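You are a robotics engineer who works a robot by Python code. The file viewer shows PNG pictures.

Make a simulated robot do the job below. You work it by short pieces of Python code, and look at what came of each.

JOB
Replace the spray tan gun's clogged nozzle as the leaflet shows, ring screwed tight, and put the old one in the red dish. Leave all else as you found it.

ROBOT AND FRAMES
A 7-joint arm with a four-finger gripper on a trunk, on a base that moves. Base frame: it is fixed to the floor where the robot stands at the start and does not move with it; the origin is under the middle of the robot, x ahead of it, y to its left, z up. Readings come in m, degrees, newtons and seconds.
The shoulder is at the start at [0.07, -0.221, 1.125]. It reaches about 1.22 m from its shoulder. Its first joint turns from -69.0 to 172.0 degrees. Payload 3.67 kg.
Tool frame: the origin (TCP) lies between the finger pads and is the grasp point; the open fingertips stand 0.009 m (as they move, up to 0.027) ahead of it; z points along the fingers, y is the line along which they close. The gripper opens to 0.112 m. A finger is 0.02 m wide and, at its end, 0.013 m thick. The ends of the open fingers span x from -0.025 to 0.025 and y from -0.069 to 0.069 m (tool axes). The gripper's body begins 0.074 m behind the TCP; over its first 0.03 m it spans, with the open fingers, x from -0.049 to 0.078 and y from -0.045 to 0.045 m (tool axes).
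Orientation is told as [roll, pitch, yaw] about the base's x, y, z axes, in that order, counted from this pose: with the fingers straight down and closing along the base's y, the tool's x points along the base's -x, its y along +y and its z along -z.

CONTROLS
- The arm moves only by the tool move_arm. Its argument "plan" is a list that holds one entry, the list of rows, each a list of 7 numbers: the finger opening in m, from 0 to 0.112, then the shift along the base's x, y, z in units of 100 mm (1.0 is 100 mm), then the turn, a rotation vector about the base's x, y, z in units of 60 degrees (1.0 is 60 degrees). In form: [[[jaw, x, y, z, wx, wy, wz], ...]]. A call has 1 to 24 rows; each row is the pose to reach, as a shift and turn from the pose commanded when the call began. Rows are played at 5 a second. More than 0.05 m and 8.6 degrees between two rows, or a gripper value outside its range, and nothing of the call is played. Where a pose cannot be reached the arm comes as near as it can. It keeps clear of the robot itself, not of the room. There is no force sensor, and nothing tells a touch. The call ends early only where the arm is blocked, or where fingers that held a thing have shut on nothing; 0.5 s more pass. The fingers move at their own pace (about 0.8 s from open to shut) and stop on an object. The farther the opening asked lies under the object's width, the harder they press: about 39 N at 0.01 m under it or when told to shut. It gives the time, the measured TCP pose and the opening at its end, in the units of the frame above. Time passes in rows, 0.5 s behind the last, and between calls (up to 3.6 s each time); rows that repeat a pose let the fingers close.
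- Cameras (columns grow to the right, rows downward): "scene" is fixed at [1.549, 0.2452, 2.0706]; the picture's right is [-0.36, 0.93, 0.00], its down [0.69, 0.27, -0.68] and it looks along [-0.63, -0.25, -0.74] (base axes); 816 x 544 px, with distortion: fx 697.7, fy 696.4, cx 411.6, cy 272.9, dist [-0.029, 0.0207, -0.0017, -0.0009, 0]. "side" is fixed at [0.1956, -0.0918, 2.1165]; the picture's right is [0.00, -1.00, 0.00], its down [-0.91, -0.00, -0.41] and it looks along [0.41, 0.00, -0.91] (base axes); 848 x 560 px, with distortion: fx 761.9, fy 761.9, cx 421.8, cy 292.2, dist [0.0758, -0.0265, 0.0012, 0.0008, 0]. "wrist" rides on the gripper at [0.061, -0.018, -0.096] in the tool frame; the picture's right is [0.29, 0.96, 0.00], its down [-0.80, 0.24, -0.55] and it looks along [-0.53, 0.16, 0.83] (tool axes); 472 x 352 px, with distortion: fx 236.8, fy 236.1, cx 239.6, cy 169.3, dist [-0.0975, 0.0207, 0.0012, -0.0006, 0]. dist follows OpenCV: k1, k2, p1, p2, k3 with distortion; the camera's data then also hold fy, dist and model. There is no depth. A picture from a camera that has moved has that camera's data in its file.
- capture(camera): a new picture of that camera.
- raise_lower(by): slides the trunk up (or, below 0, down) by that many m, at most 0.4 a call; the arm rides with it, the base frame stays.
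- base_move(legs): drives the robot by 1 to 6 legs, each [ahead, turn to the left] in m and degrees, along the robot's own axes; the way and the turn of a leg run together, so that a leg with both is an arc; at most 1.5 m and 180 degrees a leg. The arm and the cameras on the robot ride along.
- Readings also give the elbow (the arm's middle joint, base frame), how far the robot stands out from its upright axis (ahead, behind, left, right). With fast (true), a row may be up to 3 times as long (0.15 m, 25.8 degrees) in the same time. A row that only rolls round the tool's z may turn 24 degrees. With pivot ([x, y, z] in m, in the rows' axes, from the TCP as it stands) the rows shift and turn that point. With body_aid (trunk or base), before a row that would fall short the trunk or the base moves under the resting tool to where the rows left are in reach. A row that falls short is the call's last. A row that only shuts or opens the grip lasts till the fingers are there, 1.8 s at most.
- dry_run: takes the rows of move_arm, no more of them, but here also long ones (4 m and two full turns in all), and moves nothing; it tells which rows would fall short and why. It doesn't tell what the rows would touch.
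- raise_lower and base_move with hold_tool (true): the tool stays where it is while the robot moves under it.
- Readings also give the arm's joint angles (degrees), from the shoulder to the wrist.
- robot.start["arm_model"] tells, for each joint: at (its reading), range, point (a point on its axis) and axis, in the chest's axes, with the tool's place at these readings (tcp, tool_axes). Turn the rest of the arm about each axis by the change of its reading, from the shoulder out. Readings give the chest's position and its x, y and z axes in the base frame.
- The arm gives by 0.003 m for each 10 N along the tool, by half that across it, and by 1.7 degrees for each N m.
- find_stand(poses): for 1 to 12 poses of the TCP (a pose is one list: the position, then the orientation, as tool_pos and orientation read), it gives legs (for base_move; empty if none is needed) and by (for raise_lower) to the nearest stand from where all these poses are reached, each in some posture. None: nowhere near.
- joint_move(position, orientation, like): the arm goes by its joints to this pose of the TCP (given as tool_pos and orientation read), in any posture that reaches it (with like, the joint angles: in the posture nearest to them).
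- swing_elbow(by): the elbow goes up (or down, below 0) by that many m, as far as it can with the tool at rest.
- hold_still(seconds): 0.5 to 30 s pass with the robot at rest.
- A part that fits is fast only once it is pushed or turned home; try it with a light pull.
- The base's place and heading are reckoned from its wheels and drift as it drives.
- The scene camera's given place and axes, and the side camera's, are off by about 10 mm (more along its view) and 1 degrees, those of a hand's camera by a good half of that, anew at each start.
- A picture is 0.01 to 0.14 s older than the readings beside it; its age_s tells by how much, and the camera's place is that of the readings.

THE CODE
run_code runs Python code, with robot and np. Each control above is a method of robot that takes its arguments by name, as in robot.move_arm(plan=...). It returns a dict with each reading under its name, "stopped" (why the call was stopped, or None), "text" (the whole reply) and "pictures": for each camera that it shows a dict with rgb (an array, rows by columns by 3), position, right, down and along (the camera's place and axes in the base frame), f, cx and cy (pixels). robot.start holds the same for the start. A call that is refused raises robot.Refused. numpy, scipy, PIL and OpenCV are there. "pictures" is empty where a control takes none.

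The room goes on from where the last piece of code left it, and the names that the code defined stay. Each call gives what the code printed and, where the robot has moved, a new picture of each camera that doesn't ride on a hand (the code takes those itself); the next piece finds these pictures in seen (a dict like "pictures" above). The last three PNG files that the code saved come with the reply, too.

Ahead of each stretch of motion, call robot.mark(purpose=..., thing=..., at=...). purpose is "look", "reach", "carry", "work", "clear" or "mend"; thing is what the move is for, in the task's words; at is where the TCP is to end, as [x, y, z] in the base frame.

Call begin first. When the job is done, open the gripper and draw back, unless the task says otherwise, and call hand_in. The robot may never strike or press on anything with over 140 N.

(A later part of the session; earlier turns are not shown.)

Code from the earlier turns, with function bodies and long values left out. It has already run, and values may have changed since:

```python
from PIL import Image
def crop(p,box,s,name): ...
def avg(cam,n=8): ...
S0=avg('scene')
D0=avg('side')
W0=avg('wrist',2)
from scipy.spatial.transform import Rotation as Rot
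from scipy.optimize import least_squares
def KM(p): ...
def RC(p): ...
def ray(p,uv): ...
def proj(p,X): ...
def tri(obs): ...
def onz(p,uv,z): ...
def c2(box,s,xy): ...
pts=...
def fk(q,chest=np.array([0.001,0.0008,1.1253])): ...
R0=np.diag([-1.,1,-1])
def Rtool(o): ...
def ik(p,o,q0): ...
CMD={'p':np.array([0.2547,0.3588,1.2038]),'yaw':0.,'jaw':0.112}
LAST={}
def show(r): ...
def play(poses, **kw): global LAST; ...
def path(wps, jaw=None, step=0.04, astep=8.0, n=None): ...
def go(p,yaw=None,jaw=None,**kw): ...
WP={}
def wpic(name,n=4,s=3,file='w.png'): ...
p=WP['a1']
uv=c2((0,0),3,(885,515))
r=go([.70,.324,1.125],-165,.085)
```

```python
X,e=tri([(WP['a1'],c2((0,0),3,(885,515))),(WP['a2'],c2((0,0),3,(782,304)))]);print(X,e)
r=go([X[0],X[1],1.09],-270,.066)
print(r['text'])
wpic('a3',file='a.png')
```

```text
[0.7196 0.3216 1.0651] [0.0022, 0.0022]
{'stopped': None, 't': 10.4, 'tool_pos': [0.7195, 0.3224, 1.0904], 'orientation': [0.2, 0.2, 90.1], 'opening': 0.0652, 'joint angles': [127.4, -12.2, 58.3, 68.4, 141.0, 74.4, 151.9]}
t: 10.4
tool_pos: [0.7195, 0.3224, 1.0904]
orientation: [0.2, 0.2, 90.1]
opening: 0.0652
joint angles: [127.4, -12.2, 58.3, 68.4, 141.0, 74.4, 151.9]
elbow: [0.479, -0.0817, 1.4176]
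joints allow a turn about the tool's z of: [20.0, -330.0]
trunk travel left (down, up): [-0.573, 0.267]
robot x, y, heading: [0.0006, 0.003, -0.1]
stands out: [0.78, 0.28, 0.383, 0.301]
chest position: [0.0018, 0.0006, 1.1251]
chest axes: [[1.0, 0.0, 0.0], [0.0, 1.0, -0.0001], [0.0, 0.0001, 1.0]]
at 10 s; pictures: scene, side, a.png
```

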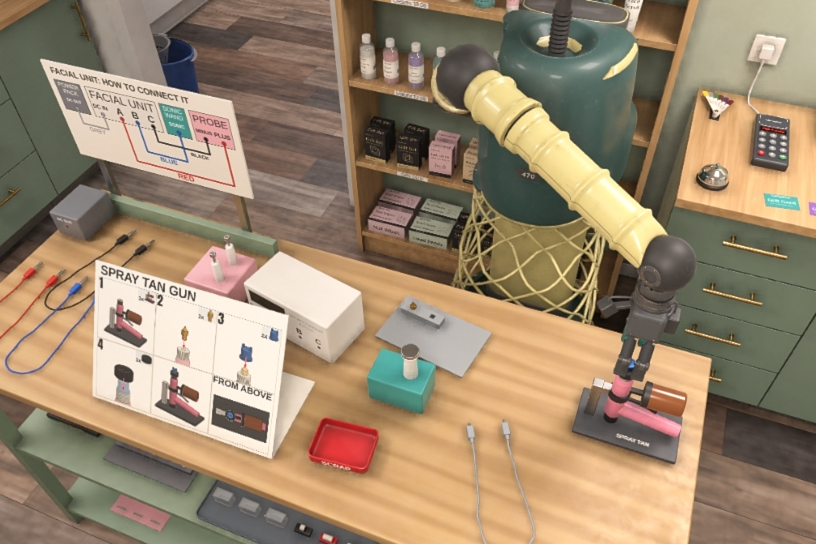

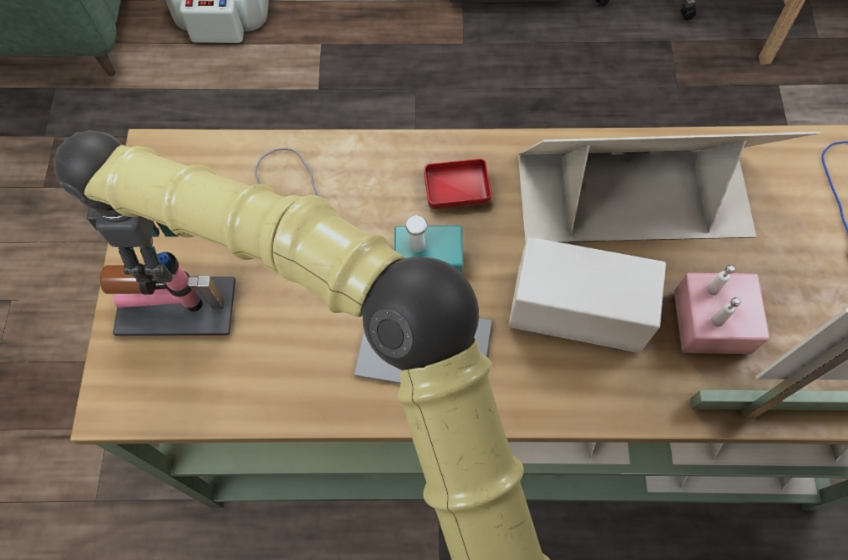

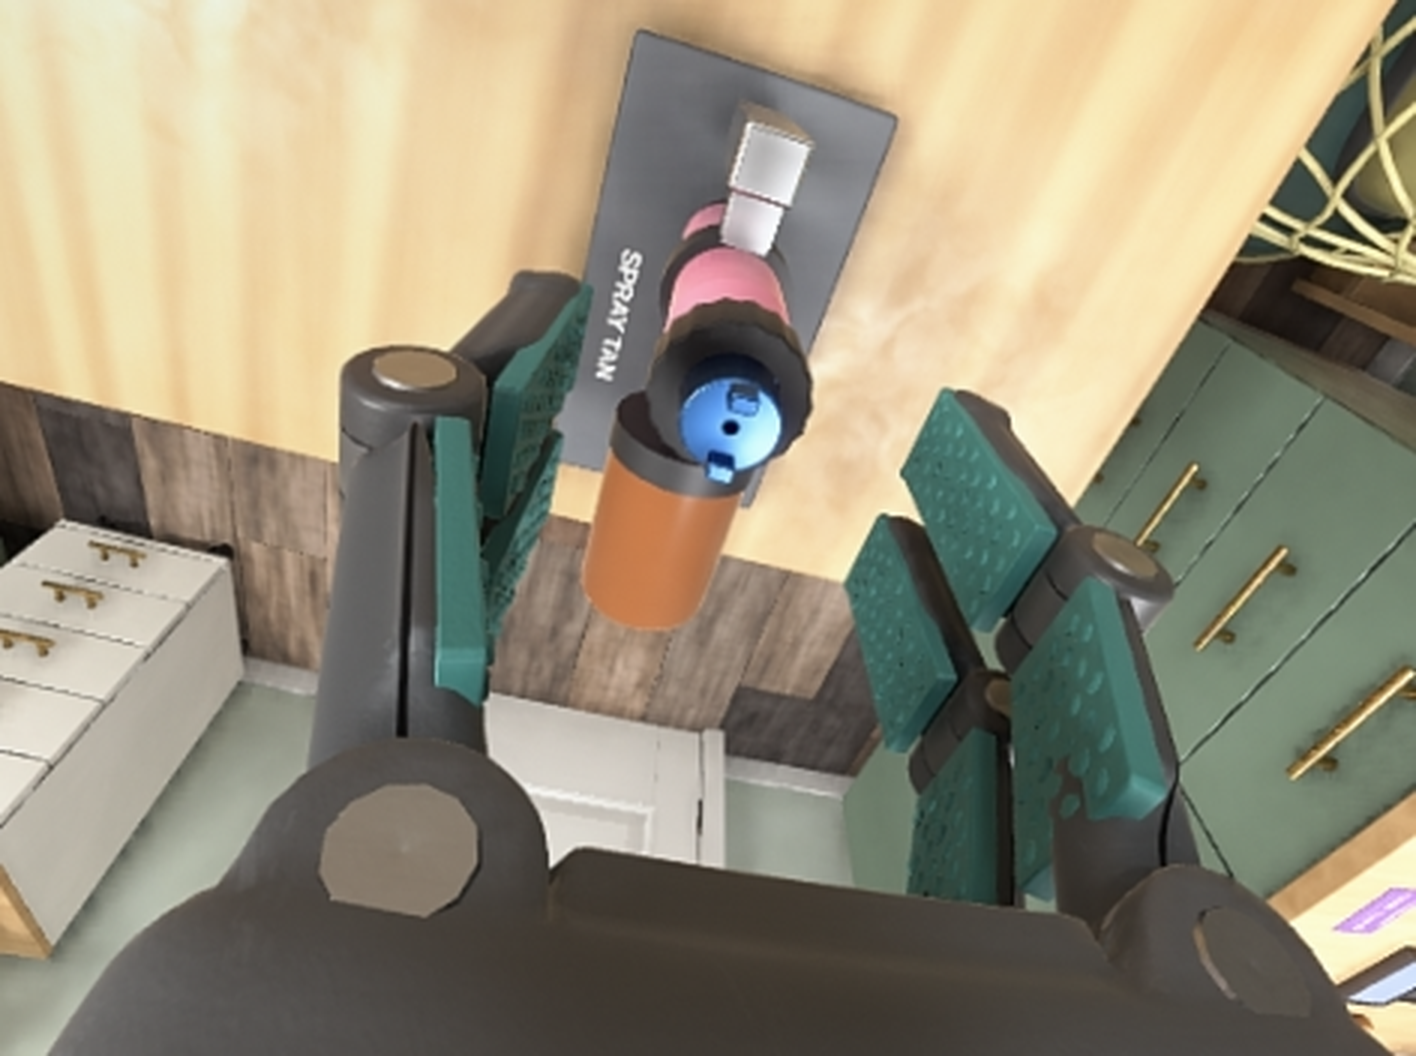

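```python
from PIL import ImageDraw
def zoom(p,box,s,name,marks=None,grid=10,gamma=1.0,curves=None):
    a=p['rgb'] if isinstance(p,dict) else p
    a=(255*(a/255.)**gamma).astype(np.uint8)
    im=Image.fromarray(a).crop(box);im=im.resize((int(im.width*s),int(im.height*s)),Image.BICUBIC);d=ImageDraw.Draw(im)
    T=lambda u,v:((u+.5-box[0])*s,(v+.5-box[1])*s)
    if grid:
        for u in range(-(-box[0]//grid)*grid,box[2],grid):
            x,_=T(u,0);d.line([x,0,x,8],fill='red');d.text((x+2,8),str(u),fill='red')
            for v in range(-(-box[1]//grid)*grid,box[3],grid):
                x,y=T(u,v);d.ellipse([x-1,y-1,x+1,y+1],fill='red')
        for v in range(-(-box[1]//grid)*grid,box[3],grid):
            _,y=T(0,v);d.line([0,y,8,y],fill='red');d.text((10,y-5),str(v),fill='red')
    for m in (marks if marks is not None else []):
        x,y=T(*m);d.line([x-5,y,x+5,y],fill='yellow');d.line([x,y-5,x,y+5],fill='yellow')
    for i,c in enumerate(curves or []):
        col=['yellow','lime','magenta','cyan','orange','white'][i%6]
        for m in c:
            x,y=T(*m);d.ellipse([x-1,y-1,x+1,y+1],fill=col)
    if name: im.save(name)
    return im
zoom(WP['a3'],(150,80,280,220),9,'a.png',gamma=.7)
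zoom(WP['a3'],(270,120,370,260),9,'b.png',gamma=.7)
zoom(WP['a2'],(120,55,300,200),7,'c.png',gamma=.7)
```

```text
at 10 s; pictures: a.png, b.png, c.png
```

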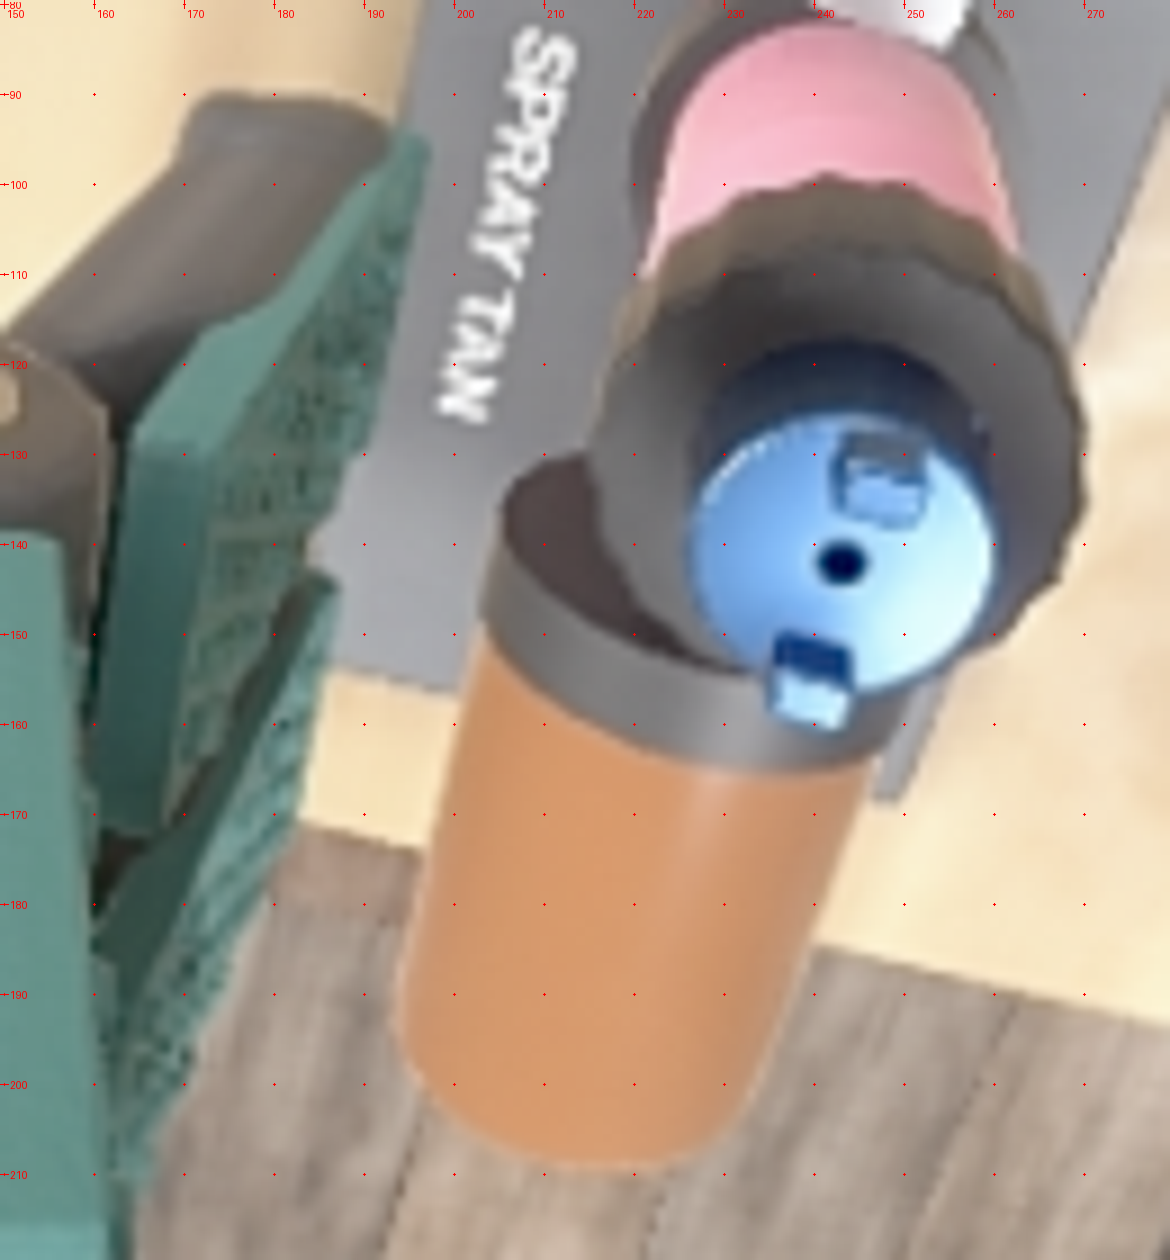

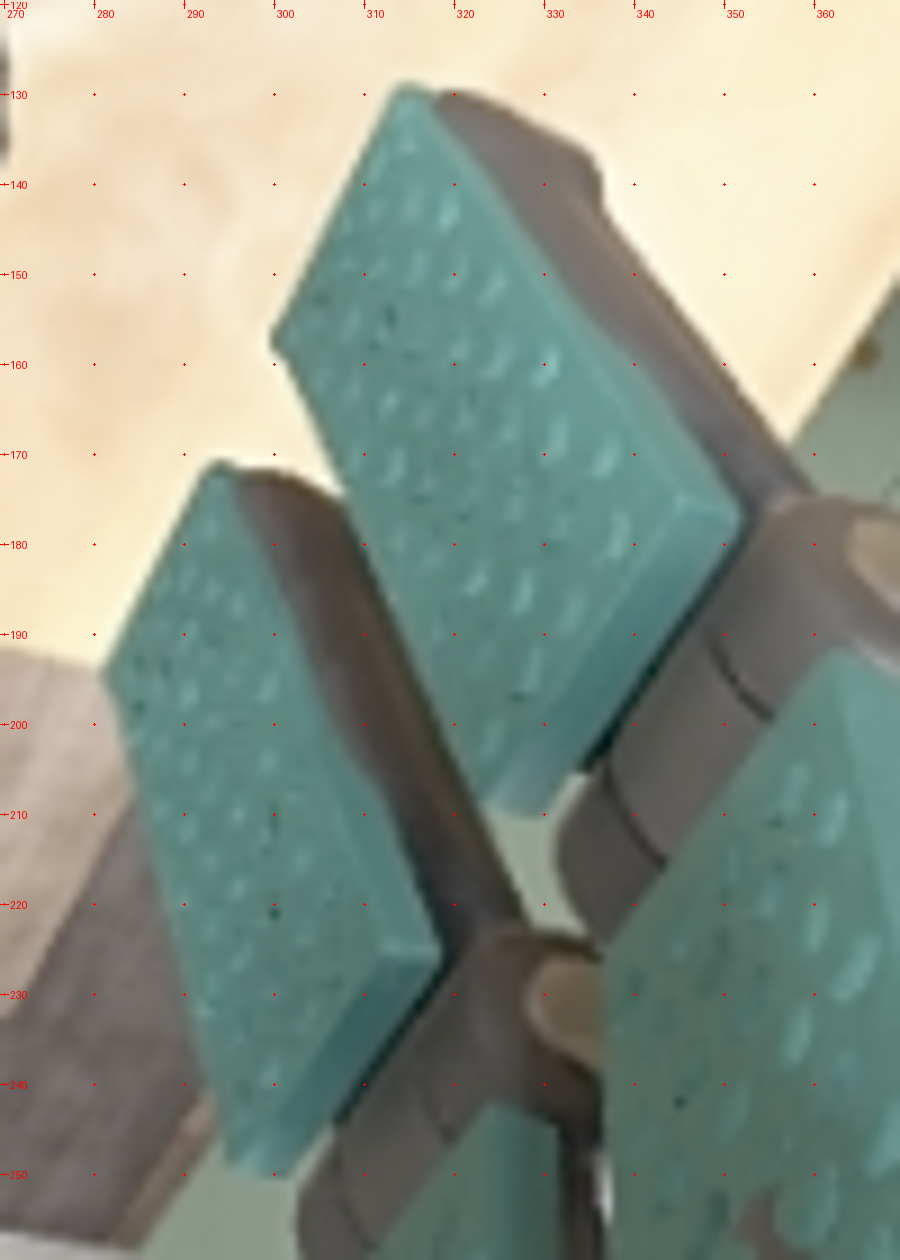

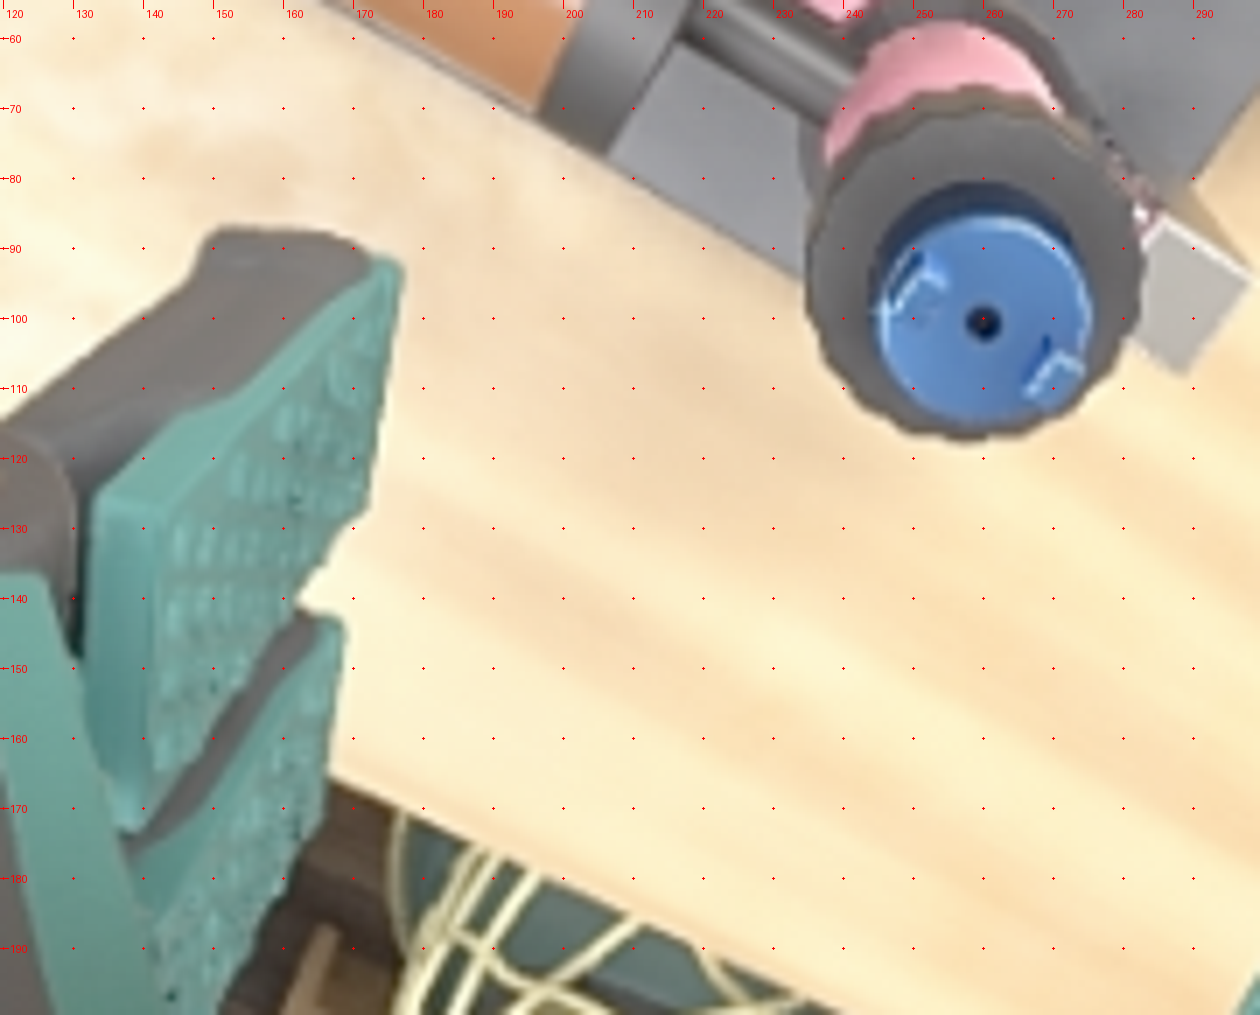

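```python
W0['tp']=np.array([0.2547,0.3588,1.2038]);W0['to']=np.zeros(3);W0['open']=.1119;WP['w0']=W0
# nominal hand-eye
Rs=[];ts=[]
for k,p in WP.items():
    Rt=Rtool(p['to']);Rs.append(Rt.T@RC(p));ts.append(Rt.T@(p['position']-p['tp']))
Rhe=Rot.from_matrix(Rs).mean().as_matrix();the=np.mean(ts,0);print(np.array(ts).round(4))
t3=lambda x,y:c2((0,0),3,(x,y));t2=lambda x,y:c2((0,0),2,(x,y))
OBS={'cap':{'a1':t3(885,515),'a2':(260.1,100.7),'a3':(243.1,142.1),'S':pts['captop'][0],'D':pts['captop'][1]},
'bn+':{'a1':t3(917,36),'a3':(249.5,168.5),'w0':t2(464,460),'S':pts['base near +y'][0],'D':pts['base near +y'][1]},
'bn-':{'a1':t3(672,355),'a3':t3(898,117),'w0':t2(318,431),'S':pts['base near -y'][0],'D':pts['base near -y'][1]},
'bf-':{'a2':t3(932,154),'a3':t3(638,30),'S':pts['base far -y'][0],'D':pts['base far -y'][1]},
'post':{'a1':t3(784,472),'a3':t3(770,165),'S':pts['post top'][0],'D':pts['post top'][1]},
'postf-':{'a1':t3(785,497),'a2':(298.5,95),'a3':t3(749,120)},
'postn-':{'a1':t3(757,477),'a2':(288.7,108.3),'a3':t3(811,143)},
'matf+':{'a1':t3(556,650),'a2':t3(1185,463),'S':pts['mat far +y'][0],'D':pts['mat far +y'][1]},
'matf-':{'a2':t3(1319,634),'S':pts['mat far -y'][0],'D':pts['mat far -y'][1]},
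'plug1':{'a1':t3(718,603),'a2':t3(1158,268),'S':(504.5,419.5),'D':(309,267)},
'plug2':{'a1':t3(705,672),'a2':t3(1279,283),'S':(469.5,423),'D':(344.5,251)},
'tn+':{'w0':t2(541,361),'S':pts['table corner'][0],'D':pts['table corner'][1]},
'tf+':{'a1':t3(1407,456),'D':(128.5,128.5)},
'wand':{'S':pts['wand'][0],'D':pts['wand'][1]},
}
# finger tip corners: (view, side, index 0..3 from +x to -x, uv)
FO=[('a3',1,0,(313.7,128.7)),('a3',1,1,(299.5,157.5)),('a3',1,2,(292.7,171)),('a3',1,3,(281,194.8)),('a3',-1,0,(197.6,95)),('a3',-1,1,(190.5,129)),('a3',-1,2,(187.3,144.5)),('a3',-1,3,(182.2,172)),
('a2',-1,0,(177.2,92)),('a2',-1,1,(172,127.3)),('a2',-1,2,(169,143.3)),('a2',-1,3,(165.5,172)),('a2',1,0,t3(997,412)),('a2',1,1,t3(948,496)),('a2',1,2,t3(926,538)),('a2',1,3,t3(887,606)),
('a1',-1,0,t3(479,273)),('a1',-1,1,t3(468,383)),('a1',-1,2,t3(461,433)),('a1',1,0,t3(1043,434)),('a1',1,1,t3(990,520)),('a1',1,2,t3(966,561)),('a1',1,3,t3(922,630))]
def mk(p,R,t):
    q=dict(p);q['position']=np.array(t);q['right'],q['down'],q['along']=R.T;return q
def pj(p,R,t,X):
    c=(np.atleast_2d(X)-t)@R;x=c[:,0]/c[:,2];y=c[:,1]/c[:,2];k1,k2,p1,p2,_=p['dist'];r2=x*x+y*y;g=1+k1*r2+k2*r2*r2
    return np.c_[p['f']*(x*g+2*p1*x*y+p2*(r2+2*x*x))+p['cx'],p['fy']*(y*g+p1*(r2+2*y*y)+2*p2*x*y)+p['cy']]
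rv=lambda v:Rot.from_rotvec(v).as_matrix()
def BA(verbose=True):
    views=sorted({v for o in OBS.values() for v in o if v not in 'SD'});names=list(OBS);fv=sorted({f[0] for f in FO})
    raw={**WP,'S':S0,'D':D0}
    X0=np.array([tri([(raw[v],uv) for v,uv in OBS[n].items()])[0] for n in names])
    def unpack(x):
        i=0;he=x[:6];cams={};Rh=rv(he[3:])@Rhe;th=the+he[:3];tools={}
        cams['S']=(rv(x[9:12])@RC(S0),S0['position']+x[6:9]);cams['D']=(rv(x[15:18])@RC(D0),D0['position']+x[12:15]);i=18
        for v in views:
            Rt=rv(x[i+3:i+6])@Rtool(WP[v]['to']);tt=WP[v]['tp']+x[i:i+3];cams[v]=(Rt@Rh,tt+Rt@th);tools[v]=(Rt,tt);i+=6
        X=x[i:i+3*len(names)].reshape(-1,3);i+=3*len(names)
        return Rh,th,cams,X,x[i:],tools
    def res(x,rep=False):
        Rh,th,cams,X,f,_=unpack(x);r=[x[:3]/.004,x[3:6]/.008,x[6:9]/.012,x[9:12]/.017,x[12:15]/.012,x[15:18]/.017]
        for j,v in enumerate(views): r+=[x[18+6*j:21+6*j]/.0006,x[21+6*j:24+6*j]/.002]
        for n,P_ in zip(names,X):
            for v,uv in OBS[n].items():
                e=pj(raw[v],*cams[v],P_)[0]-uv;r.append(e/SIG.get(n,.8))
                if rep and np.abs(e).max()>1: print(n,v,e.round(1))
        xs=[f[0],f[1],-f[1],-f[0]]
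        for v,sd,k,uv in FO:
            e=pj(W0,Rh,th,[xs[k],sd*(WP[v]['open']/2+f[2]),f[3+fv.index(v)]])[0]-uv;r.append(e/.8)
            if rep and np.abs(e).max()>1: print('F',v,sd,k,e.round(1))
        r.append([(f[0]+f[1]-.03)/.001,f[2]/.001])
        return np.concatenate(r)
    x0=np.r_[np.zeros(18+6*len(views)),X0.ravel(),.025,.005,0,[.02]*len(fv)]
    s=least_squares(res,x0,x_scale=.001,loss='soft_l1',f_scale=1.5);res(s.x,verbose)
    sd=np.sqrt(np.diag(np.linalg.inv(s.jac.T@s.jac)))
    Rh,th,cams,X,f,tools=unpack(s.x)
    if verbose:
        print('he',(s.x[:3]*1000).round(1),np.degrees(s.x[3:6]).round(2),'sd',(sd[:3]*1000).round(1),np.degrees(sd[3:6]).round(2));print('fing',f.round(4),fv,'cost',s.cost)
        for j,v in enumerate(views): print(v,(s.x[18+6*j:21+6*j]*1000).round(1),np.degrees(s.x[21+6*j:24+6*j]).round(2))
        i=18+6*len(views)
        for j,n in enumerate(names): print(n,X[j].round(4),(sd[i+3*j:i+3*j+3]*1000).round(1))
    return Rh,th,{v:mk(raw[v],*c) for v,c in cams.items()},dict(zip(names,X))
SIG={'cap':.3}
Rh,th,CAM,PT=BA()
```

```text
[[ 0.0604 -0.0184 -0.0972]
 [ 0.0584 -0.0191 -0.0962]
 [ 0.0607 -0.0178 -0.0968]
 [ 0.0605 -0.0186 -0.0974]]
he [ 4.8 -3.4  1.1] [ 0.1  -0.3   0.22] sd [0.7 0.4 3.9] [0.12 0.16 0.12]
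fing [0.0249 0.0051 0.0002 0.016  0.0208 0.0248] ['a1', 'a2', 'a3'] cost 13.751101958415436
a1 [0.2 0.2 0.1] [ 0.03 -0.    0.02]
a2 [-0.6  0.3 -0. ] [0.01 0.03 0.02]
a3 [ 0.3 -0.5 -0.3] [-0.03 -0.01 -0.03]
w0 [0.1 0.  0.1] [ 0.01 -0.05 -0.  ]
cap [0.7205 0.3217 1.0544] [0.5 0.4 4.1]
bn+ [0.6665 0.4556 0.8668] [1.  1.1 5.1]
bn- [0.6665 0.2575 0.8666] [0.9 0.9 5. ]
bf- [0.7745 0.2576 0.8677] [1.  0.9 5.2]
post [0.7205 0.2797 0.9703] [0.7 0.7 4.6]
postf- [0.7292 0.2702 0.9709] [0.7 0.8 4.7]
postn- [0.7116 0.2708 0.9719] [0.7 0.7 4.7]
matf+ [0.7282 0.0125 0.8621] [1.3 2.2 5.4]
matf- [ 0.6923 -0.2038  0.864 ] [2.  3.5 5.8]
plug1 [0.7973 0.1252 0.8655] [1.3 1.6 5.3]
plug2 [0.83   0.0626 0.8655] [1.5 1.9 5.3]
tn+ [0.4862 0.497  0.856 ] [1.8 1.7 5.3]
tf+ [1.1009 0.4993 0.8591] [7.6 3.  8.5]
wand [ 0.8033 -0.0716  1.0101] [2.  2.6 5.1]
at 10 s; pictures: none, as the robot has not moved
```

```python
the=np.array([0.0605,-0.0183,-0.0971])
def settle(p):
    Rt=RC(p)@Rhe.T;p['tp']=p['position']-Rt@the;p['to']=Rot.from_matrix(Rt@R0.T).as_euler('xyz',degrees=True)
for k in ['a1','a2','a3']: settle(WP[k]);print(k,WP[k]['tp'].round(4),WP[k]['to'].round(2),WP[k]['cmd'])
FO+=[('w0',1,0,t2(722,306)),('w0',1,1,t2(684,362)),('w0',1,2,t2(667,391)),('w0',1,3,t2(636,434)),('w0',-1,0,t2(286,184)),('w0',-1,1,t2(280,259))]
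Rh,th,CAM,PT=BA()
def circ(c,z,r,n=40):
    a=np.linspace(0,2*np.pi,n,endpoint=False);return np.c_[c[0]+r*np.cos(a),c[1]+r*np.sin(a),np.full(n,z)]
def sheet(ims,name):
    W=sum(i.width for i in ims);Hh=max(i.height for i in ims);o=Image.new('RGB',(W,Hh));x=0
    for i in ims:o.paste(i,(x,0));x+=i.width
    o.save(name)
def over(cam,c,circs,half=45,s=8,gamma=.6,name=None,zc=None):
    u,v=proj(cam,[c[0],c[1],circs[0][0] if zc is None else zc])[0].astype(int)
    return zoom(cam,(u-half,v-half,u+half,v+half),s,name,gamma=gamma,grid=10,curves=[proj(cam,circ(c,z,r)) for z,r in circs])
G=PT['cap'];zc=G[2]
cs=[(zc-.012,.019),(zc,.011),(zc-.012,.0115),(zc-.030,.019)]
sheet([over(CAM[v],G,cs,h,360/h) for v,h in [('a1',30),('a3',45)]],'a.png')
sheet([over(CAM[v],G,cs,h,360/h) for v,h in [('S',24),('D',24)]],'b.png')
```

```text
a1 [0.6428 0.3408 1.1493] [  0.2    0.19 -69.9 ] {'p': array([0.64 , 0.338, 1.15 ]), 'yaw': -70.0, 'jaw': 0.1}
a2 [0.6999 0.3238 1.1249] [ 8.0000e-02 -5.0000e-02 -1.6505e+02] {'p': array([0.7  , 0.324, 1.125]), 'yaw': -165.0, 'jaw': 0.085}
a3 [0.719  0.3224 1.0901] [ 0.2   0.11 90.02] {'p': array([0.7196, 0.3216, 1.09  ]), 'yaw': -270.0, 'jaw': 0.066}
bn+ w0 [0.6 1. ]
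he [ 4.4 -3.6  0.8] [ 0.11 -0.24  0.24] sd [0.7 0.4 3.8] [0.12 0.15 0.1 ]
fing [0.025  0.0052 0.0004 0.016  0.0209 0.0249 0.0104] ['a1', 'a2', 'a3', 'w0'] cost 14.868884875443268
a1 [-0.4  0.  -0.1] [ 0.02  0.06 -0.02]
a2 [ 0.3 -0.1 -0. ] [-0.02 -0.01  0.04]
a3 [-0.  0. -0.] [-0.01 -0.01 -0.02]
w0 [0.1 0.1 0.2] [ 0.03 -0.07  0.01]
cap [0.7199 0.322  1.0548] [0.4 0.4 4. ]
bn+ [0.666  0.456  0.8674] [0.9 1.1 5. ]
bn- [0.6659 0.258  0.8671] [0.9 0.9 4.9]
bf- [0.7738 0.258  0.8683] [0.9 0.9 5.2]
post [0.7198 0.2801 0.9708] [0.7 0.7 4.5]
postf- [0.7286 0.2706 0.9713] [0.7 0.7 4.7]
postn- [0.711  0.2712 0.9724] [0.7 0.7 4.6]
matf+ [0.7276 0.0133 0.8623] [1.3 2.1 5.3]
matf- [ 0.6916 -0.2028  0.8639] [2.  3.5 5.8]
plug1 [0.7966 0.1259 0.866 ] [1.3 1.6 5.2]
plug2 [0.8292 0.0634 0.8659] [1.4 1.9 5.2]
tn+ [0.4858 0.4972 0.8566] [1.8 1.7 5.3]
tf+ [1.1003 0.4999 0.8596] [7.6 2.9 8.5]
wand [ 0.8026 -0.0709  1.0103] [2.  2.5 5. ]
at 10 s; pictures: a.png, b.png
```

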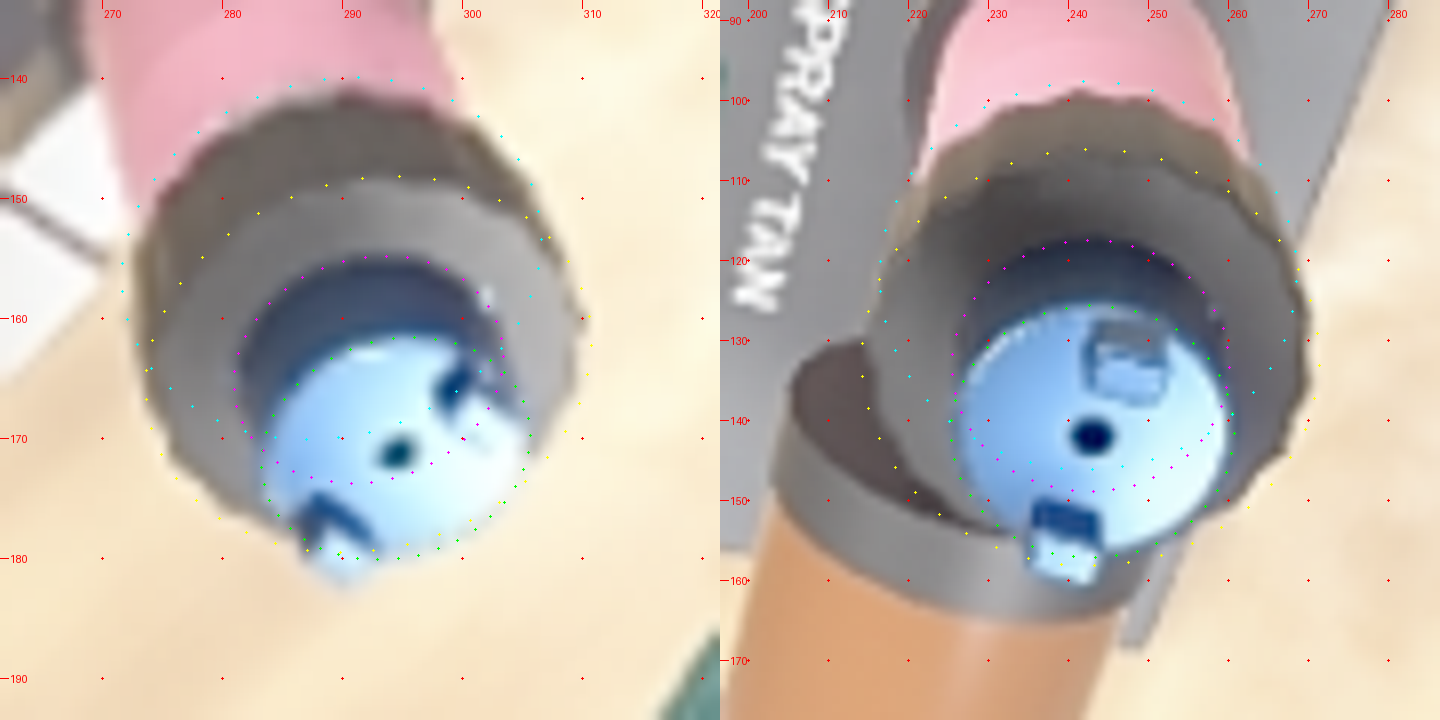

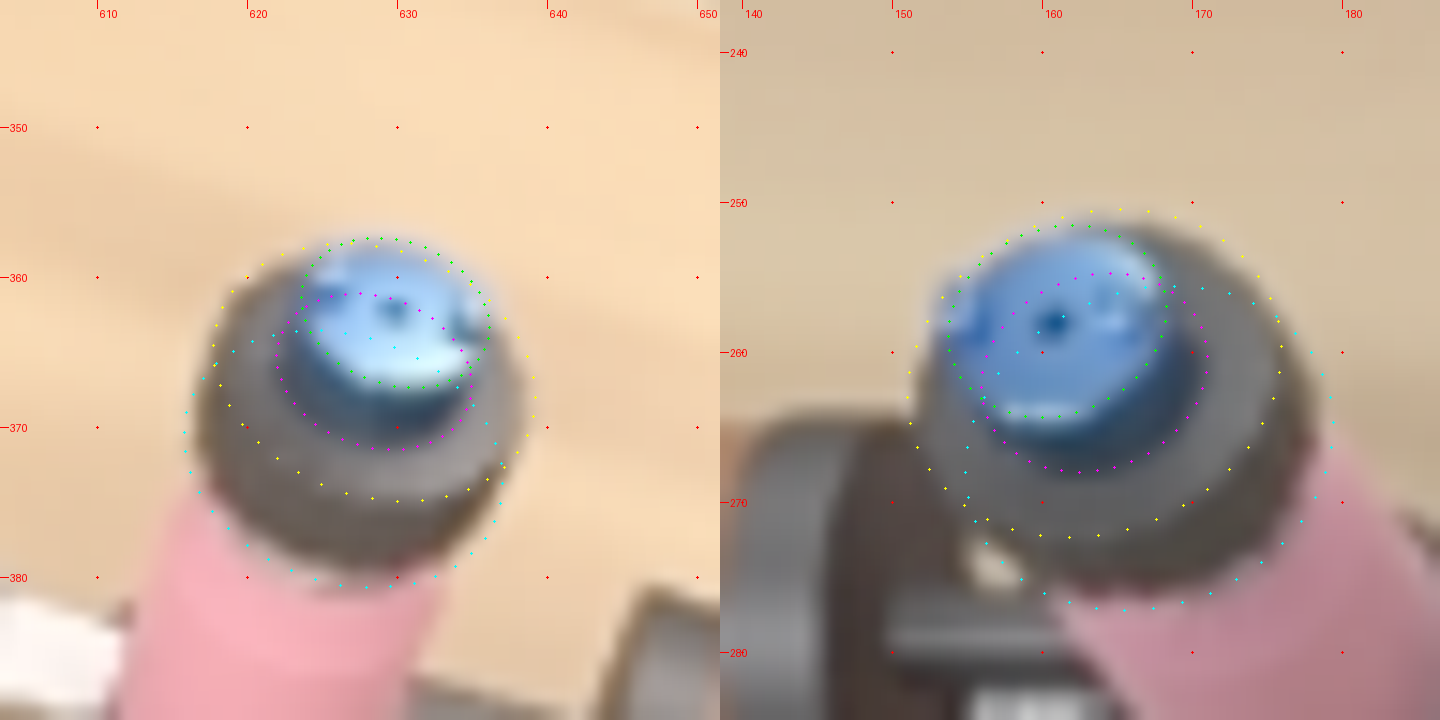

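```python
def wpic(name,n=4,s=3,file='w.png'):
    p=avg('wrist',n);settle(p);p['open']=LAST['opening'];p['cmd']=dict(CMD);WP[name]=p
    Rt=Rtool(p['to']);CAM[name]=mk(p,Rt@Rh,p['tp']+Rt@th);print(name,'settled',p['tp'].round(4),p['to'].round(2),'cmd',CMD['p'].round(4),CMD['yaw'])
    if file: crop(p,(0,0,472,352),s,file)
    return CAM[name]
GX=np.array([0.7199,0.3220])
robot.mark(purpose='reach',thing='ring',at=[*GX,1.057])
ps=path([([*GX,1.057],-270)],.052,step=.012);ps+=[(.025,ps[-1][1],-270)]
r=play(ps);wpic('g1',file='a.png')
```

```text
{'stopped': None, 't': 11.9, 'tool_pos': [0.72, 0.3222, 1.0574], 'orientation': [-0.1, -0.1, 90.2], 'opening': 0.0358, 'joint angles': [126.0, -12.3, 57.2, 70.1, 139.8, 71.4, 152.8]}
g1 settled [0.7192 0.3206 1.0567] [-5.000e-02 -4.000e-02  9.022e+01] cmd [0.7199 0.322  1.057 ] -270.0
at 12 s; pictures: scene, side, a.png
```

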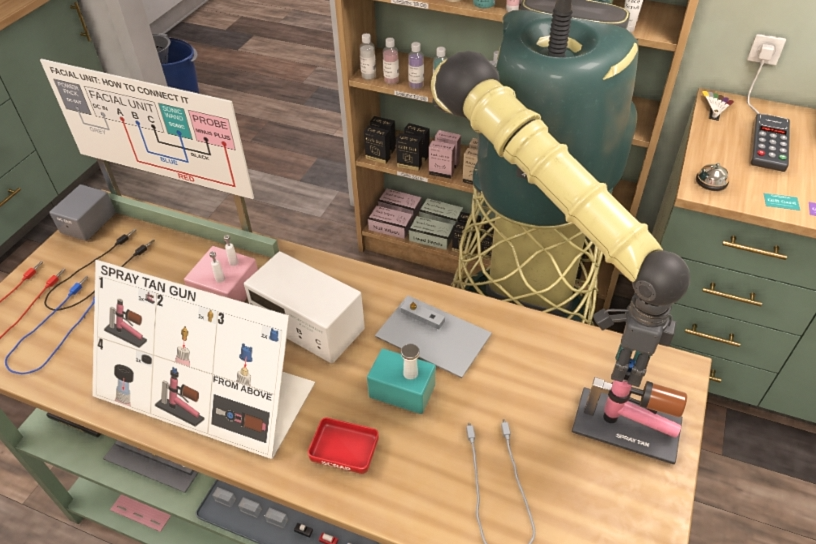

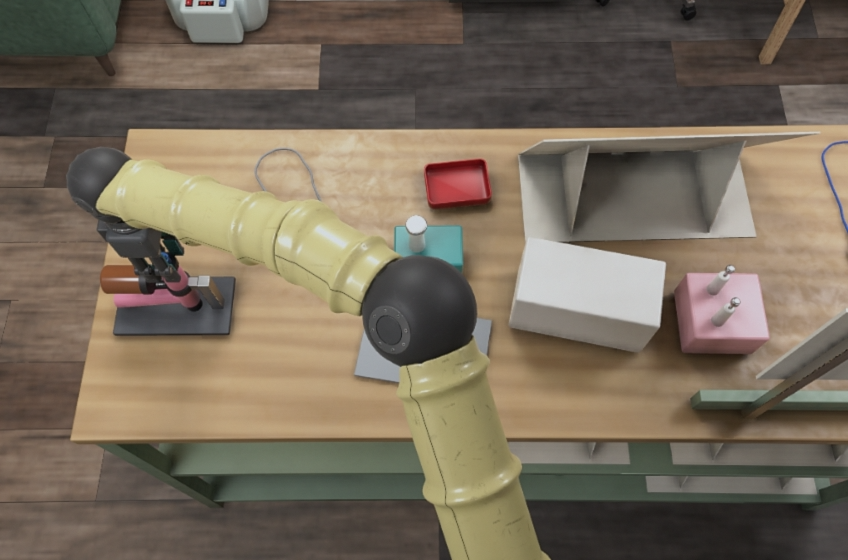

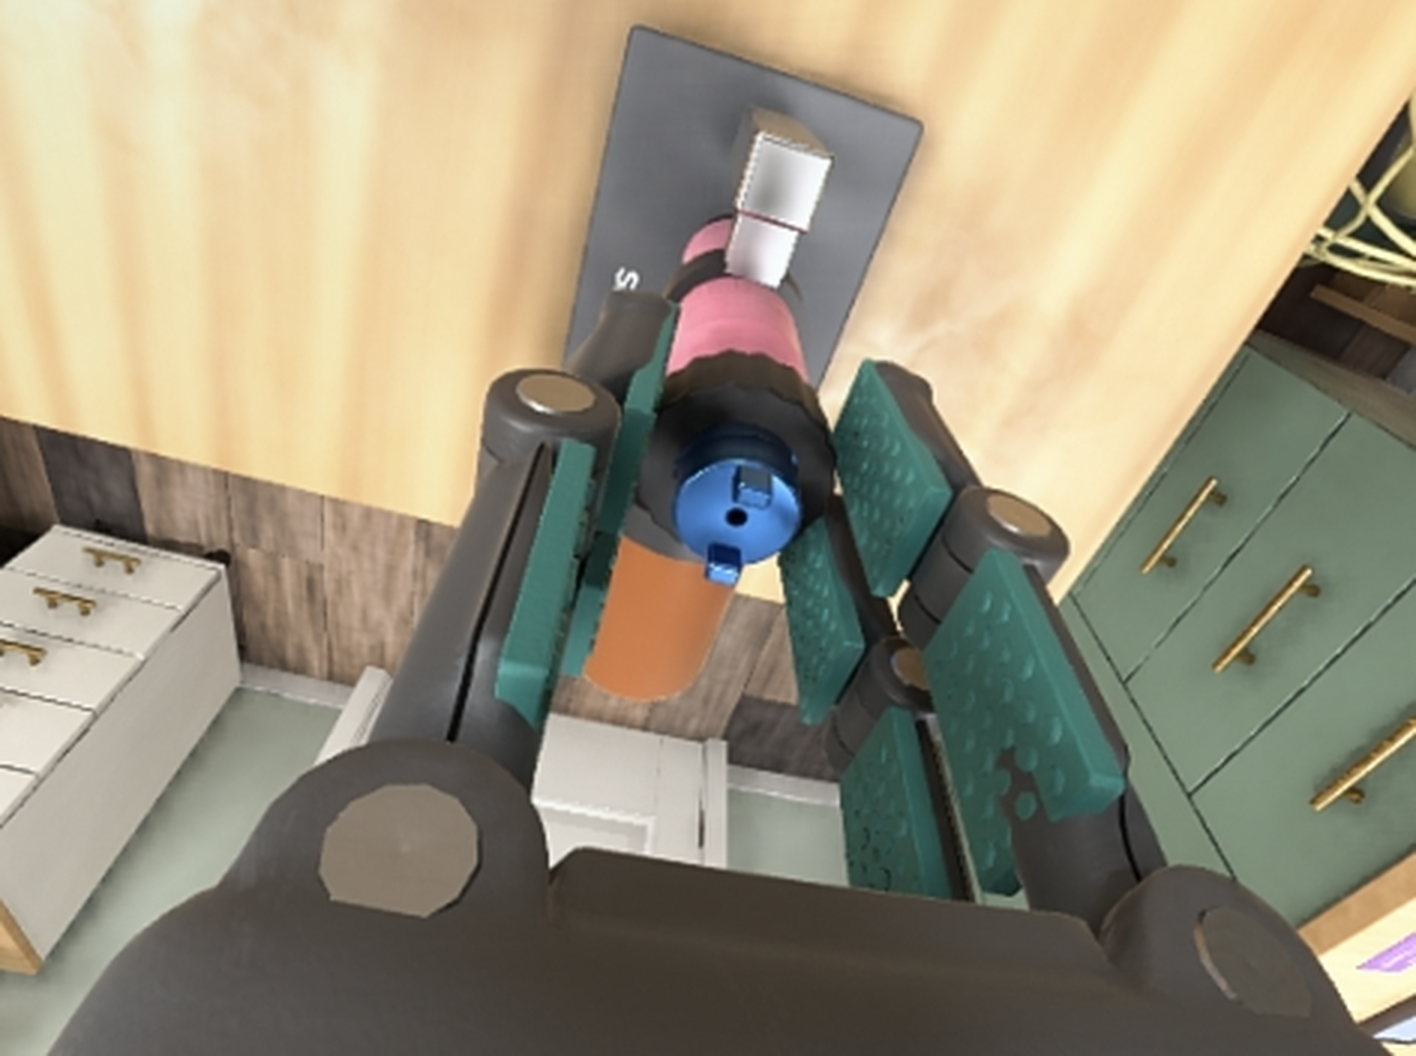

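```python
def TC(p): return mk(p,Rh,th)   # camera in the tool frame
def dark(p,uv,r=4):
    a=p['rgb'].astype(float)[...,2];u,v=int(round(uv[0])),int(round(uv[1]));w=a[v-r:v+r+1,u-r:u+r+1];w=np.clip(np.median(w[[0,-1]])*.8-w,0,None);yy,xx=np.mgrid[-r:r+1,-r:r+1];return (u+(w*xx).sum()/w.sum(),v+(w*yy).sum()/w.sum())
uv=dark(WP['g1'],t3(736,516));print(uv,onz(TC(WP['g1']),uv,1.057-1.0548));OBS['cap']['g1']=uv
robot.mark(purpose='work',thing='ring (unscrew)',at=[*GX,1.059])
r=go([*GX,1.0573],-210,astep=8)
wpic('g2',file='a.png')
uv=dark(WP['g2'],t3(736,516));print(uv,onz(TC(WP['g2']),uv,1.0573-1.0548))
```

```text
(np.float64(245.03868230596456), np.float64(171.8959321187921)) [ 0.00073124 -0.00033612  0.0022    ]
{'stopped': None, 't': 13.9, 'tool_pos': [0.7197, 0.3218, 1.0577], 'orientation': [-0.1, -0.2, 150.0], 'opening': 0.0358, 'joint angles': [119.7, -8.9, 66.7, 70.2, 128.2, 76.8, 98.2]}
g2 settled [0.7201 0.321  1.0576] [-1.9000e-01 -1.2000e-01  1.5008e+02] cmd [0.7199 0.322  1.0573] -210.0
(np.float64(245.11596285083894), np.float64(171.72256144491766)) [ 0.00064875 -0.00026453  0.0025    ]
at 14 s; pictures: scene, side, a.png
```

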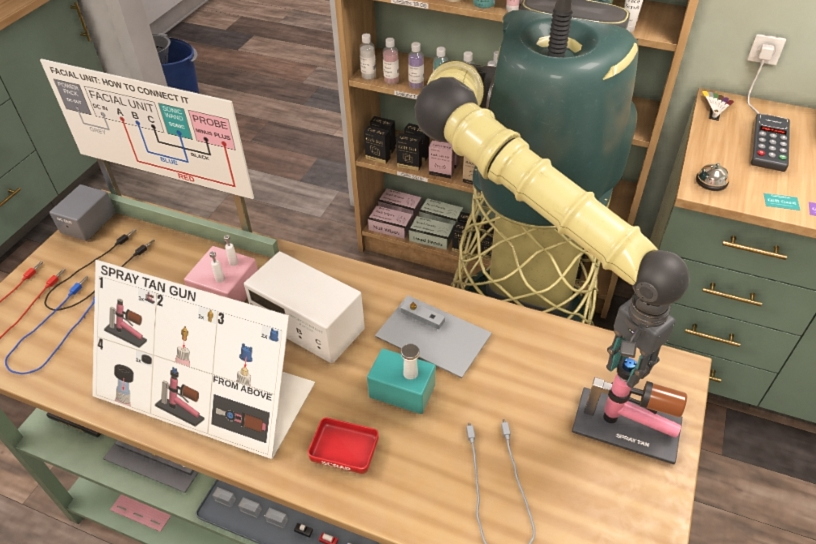

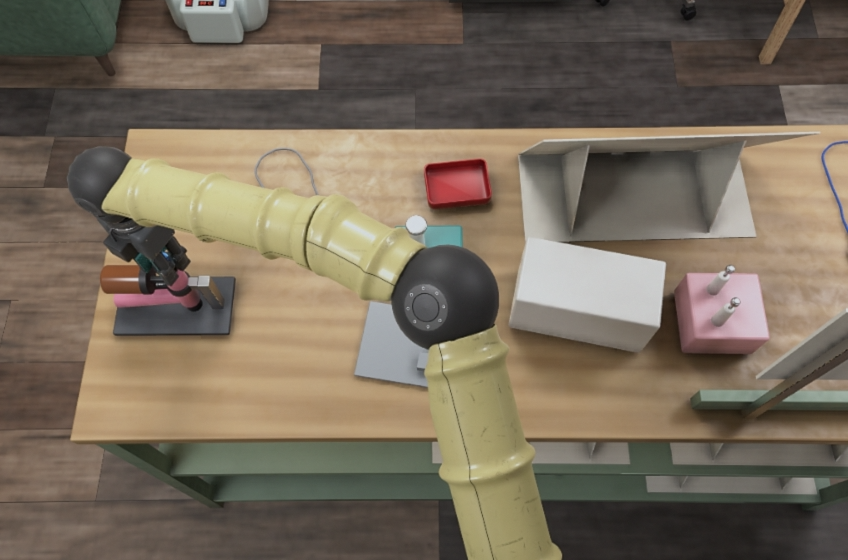

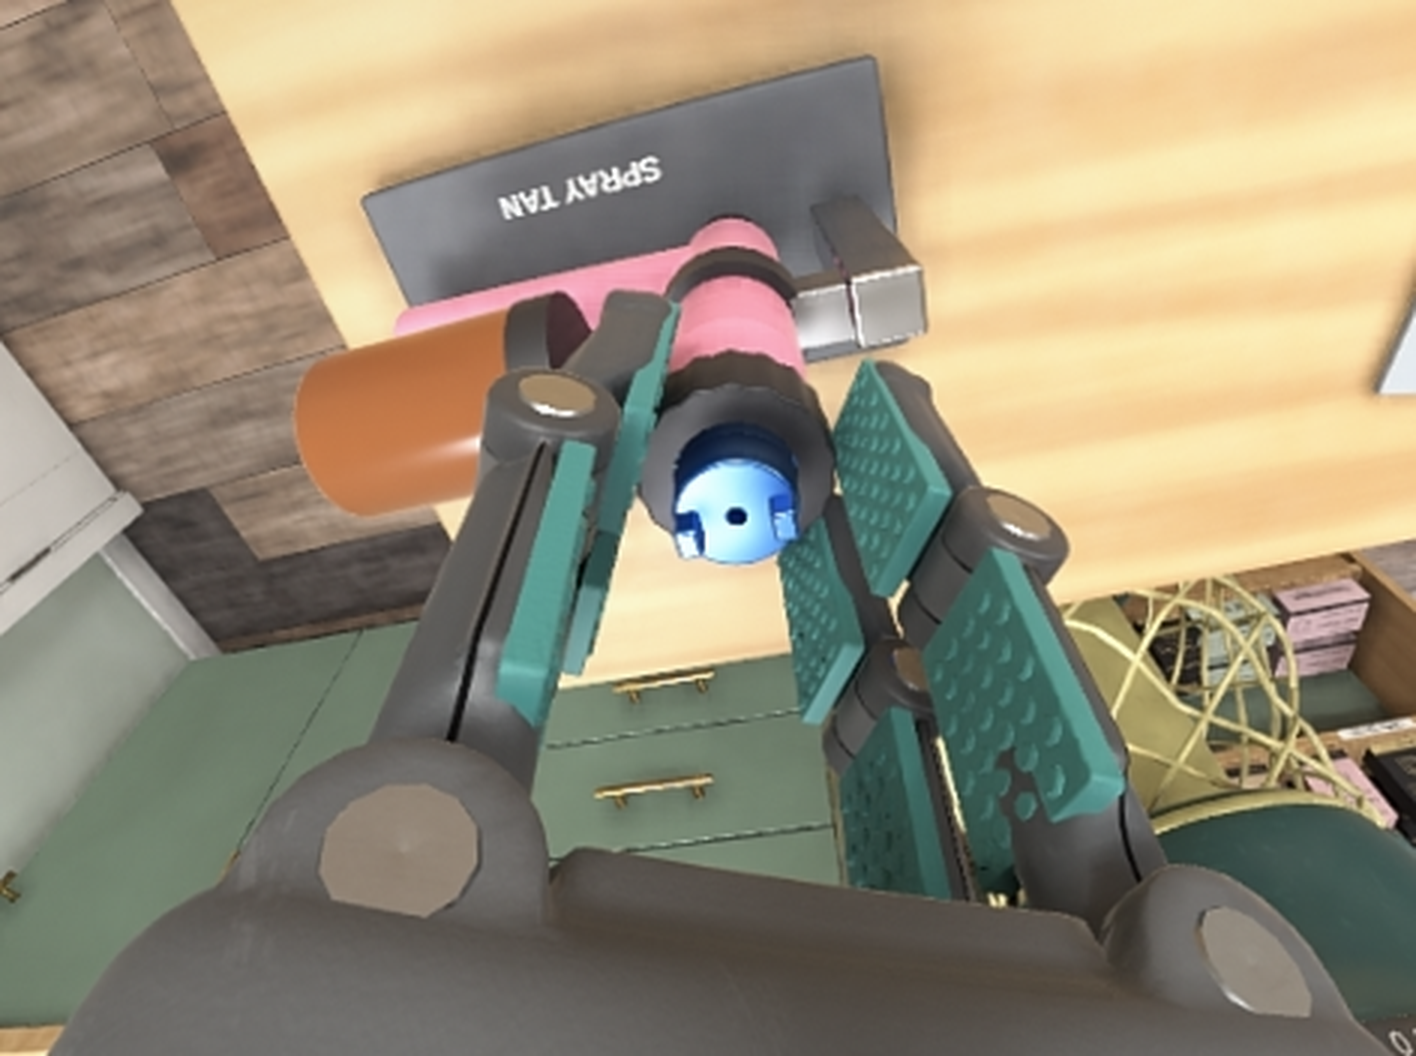

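```python
try:
    r=go([*GX,1.0595],50,astep=16)
except robot.Refused as e:
    print('refused',e)
wpic('g3',file='a.png')
uv=dark(WP['g3'],t3(736,512));print(uv,onz(TC(WP['g3']),uv,CMD['p'][2]-1.0548))
```

```text
{'stopped': None, 't': 17.7, 'tool_pos': [0.7212, 0.3234, 1.0588], 'orientation': [-0.3, -0.1, 50.1], 'opening': 0.0358, 'joint angles': [103.0, -5.7, 90.6, 70.1, 102.1, 93.8, -154.0]}
g3 settled [0.7187 0.3218 1.0597] [-2.300e-01 -2.000e-02  5.026e+01] cmd [0.7199 0.322  1.0595] 50.0
(np.float64(244.85359390526665), np.float64(169.90634315998676)) [ 0.00026367 -0.00024849  0.0047    ]
at 18 s; pictures: scene, side, a.png
```

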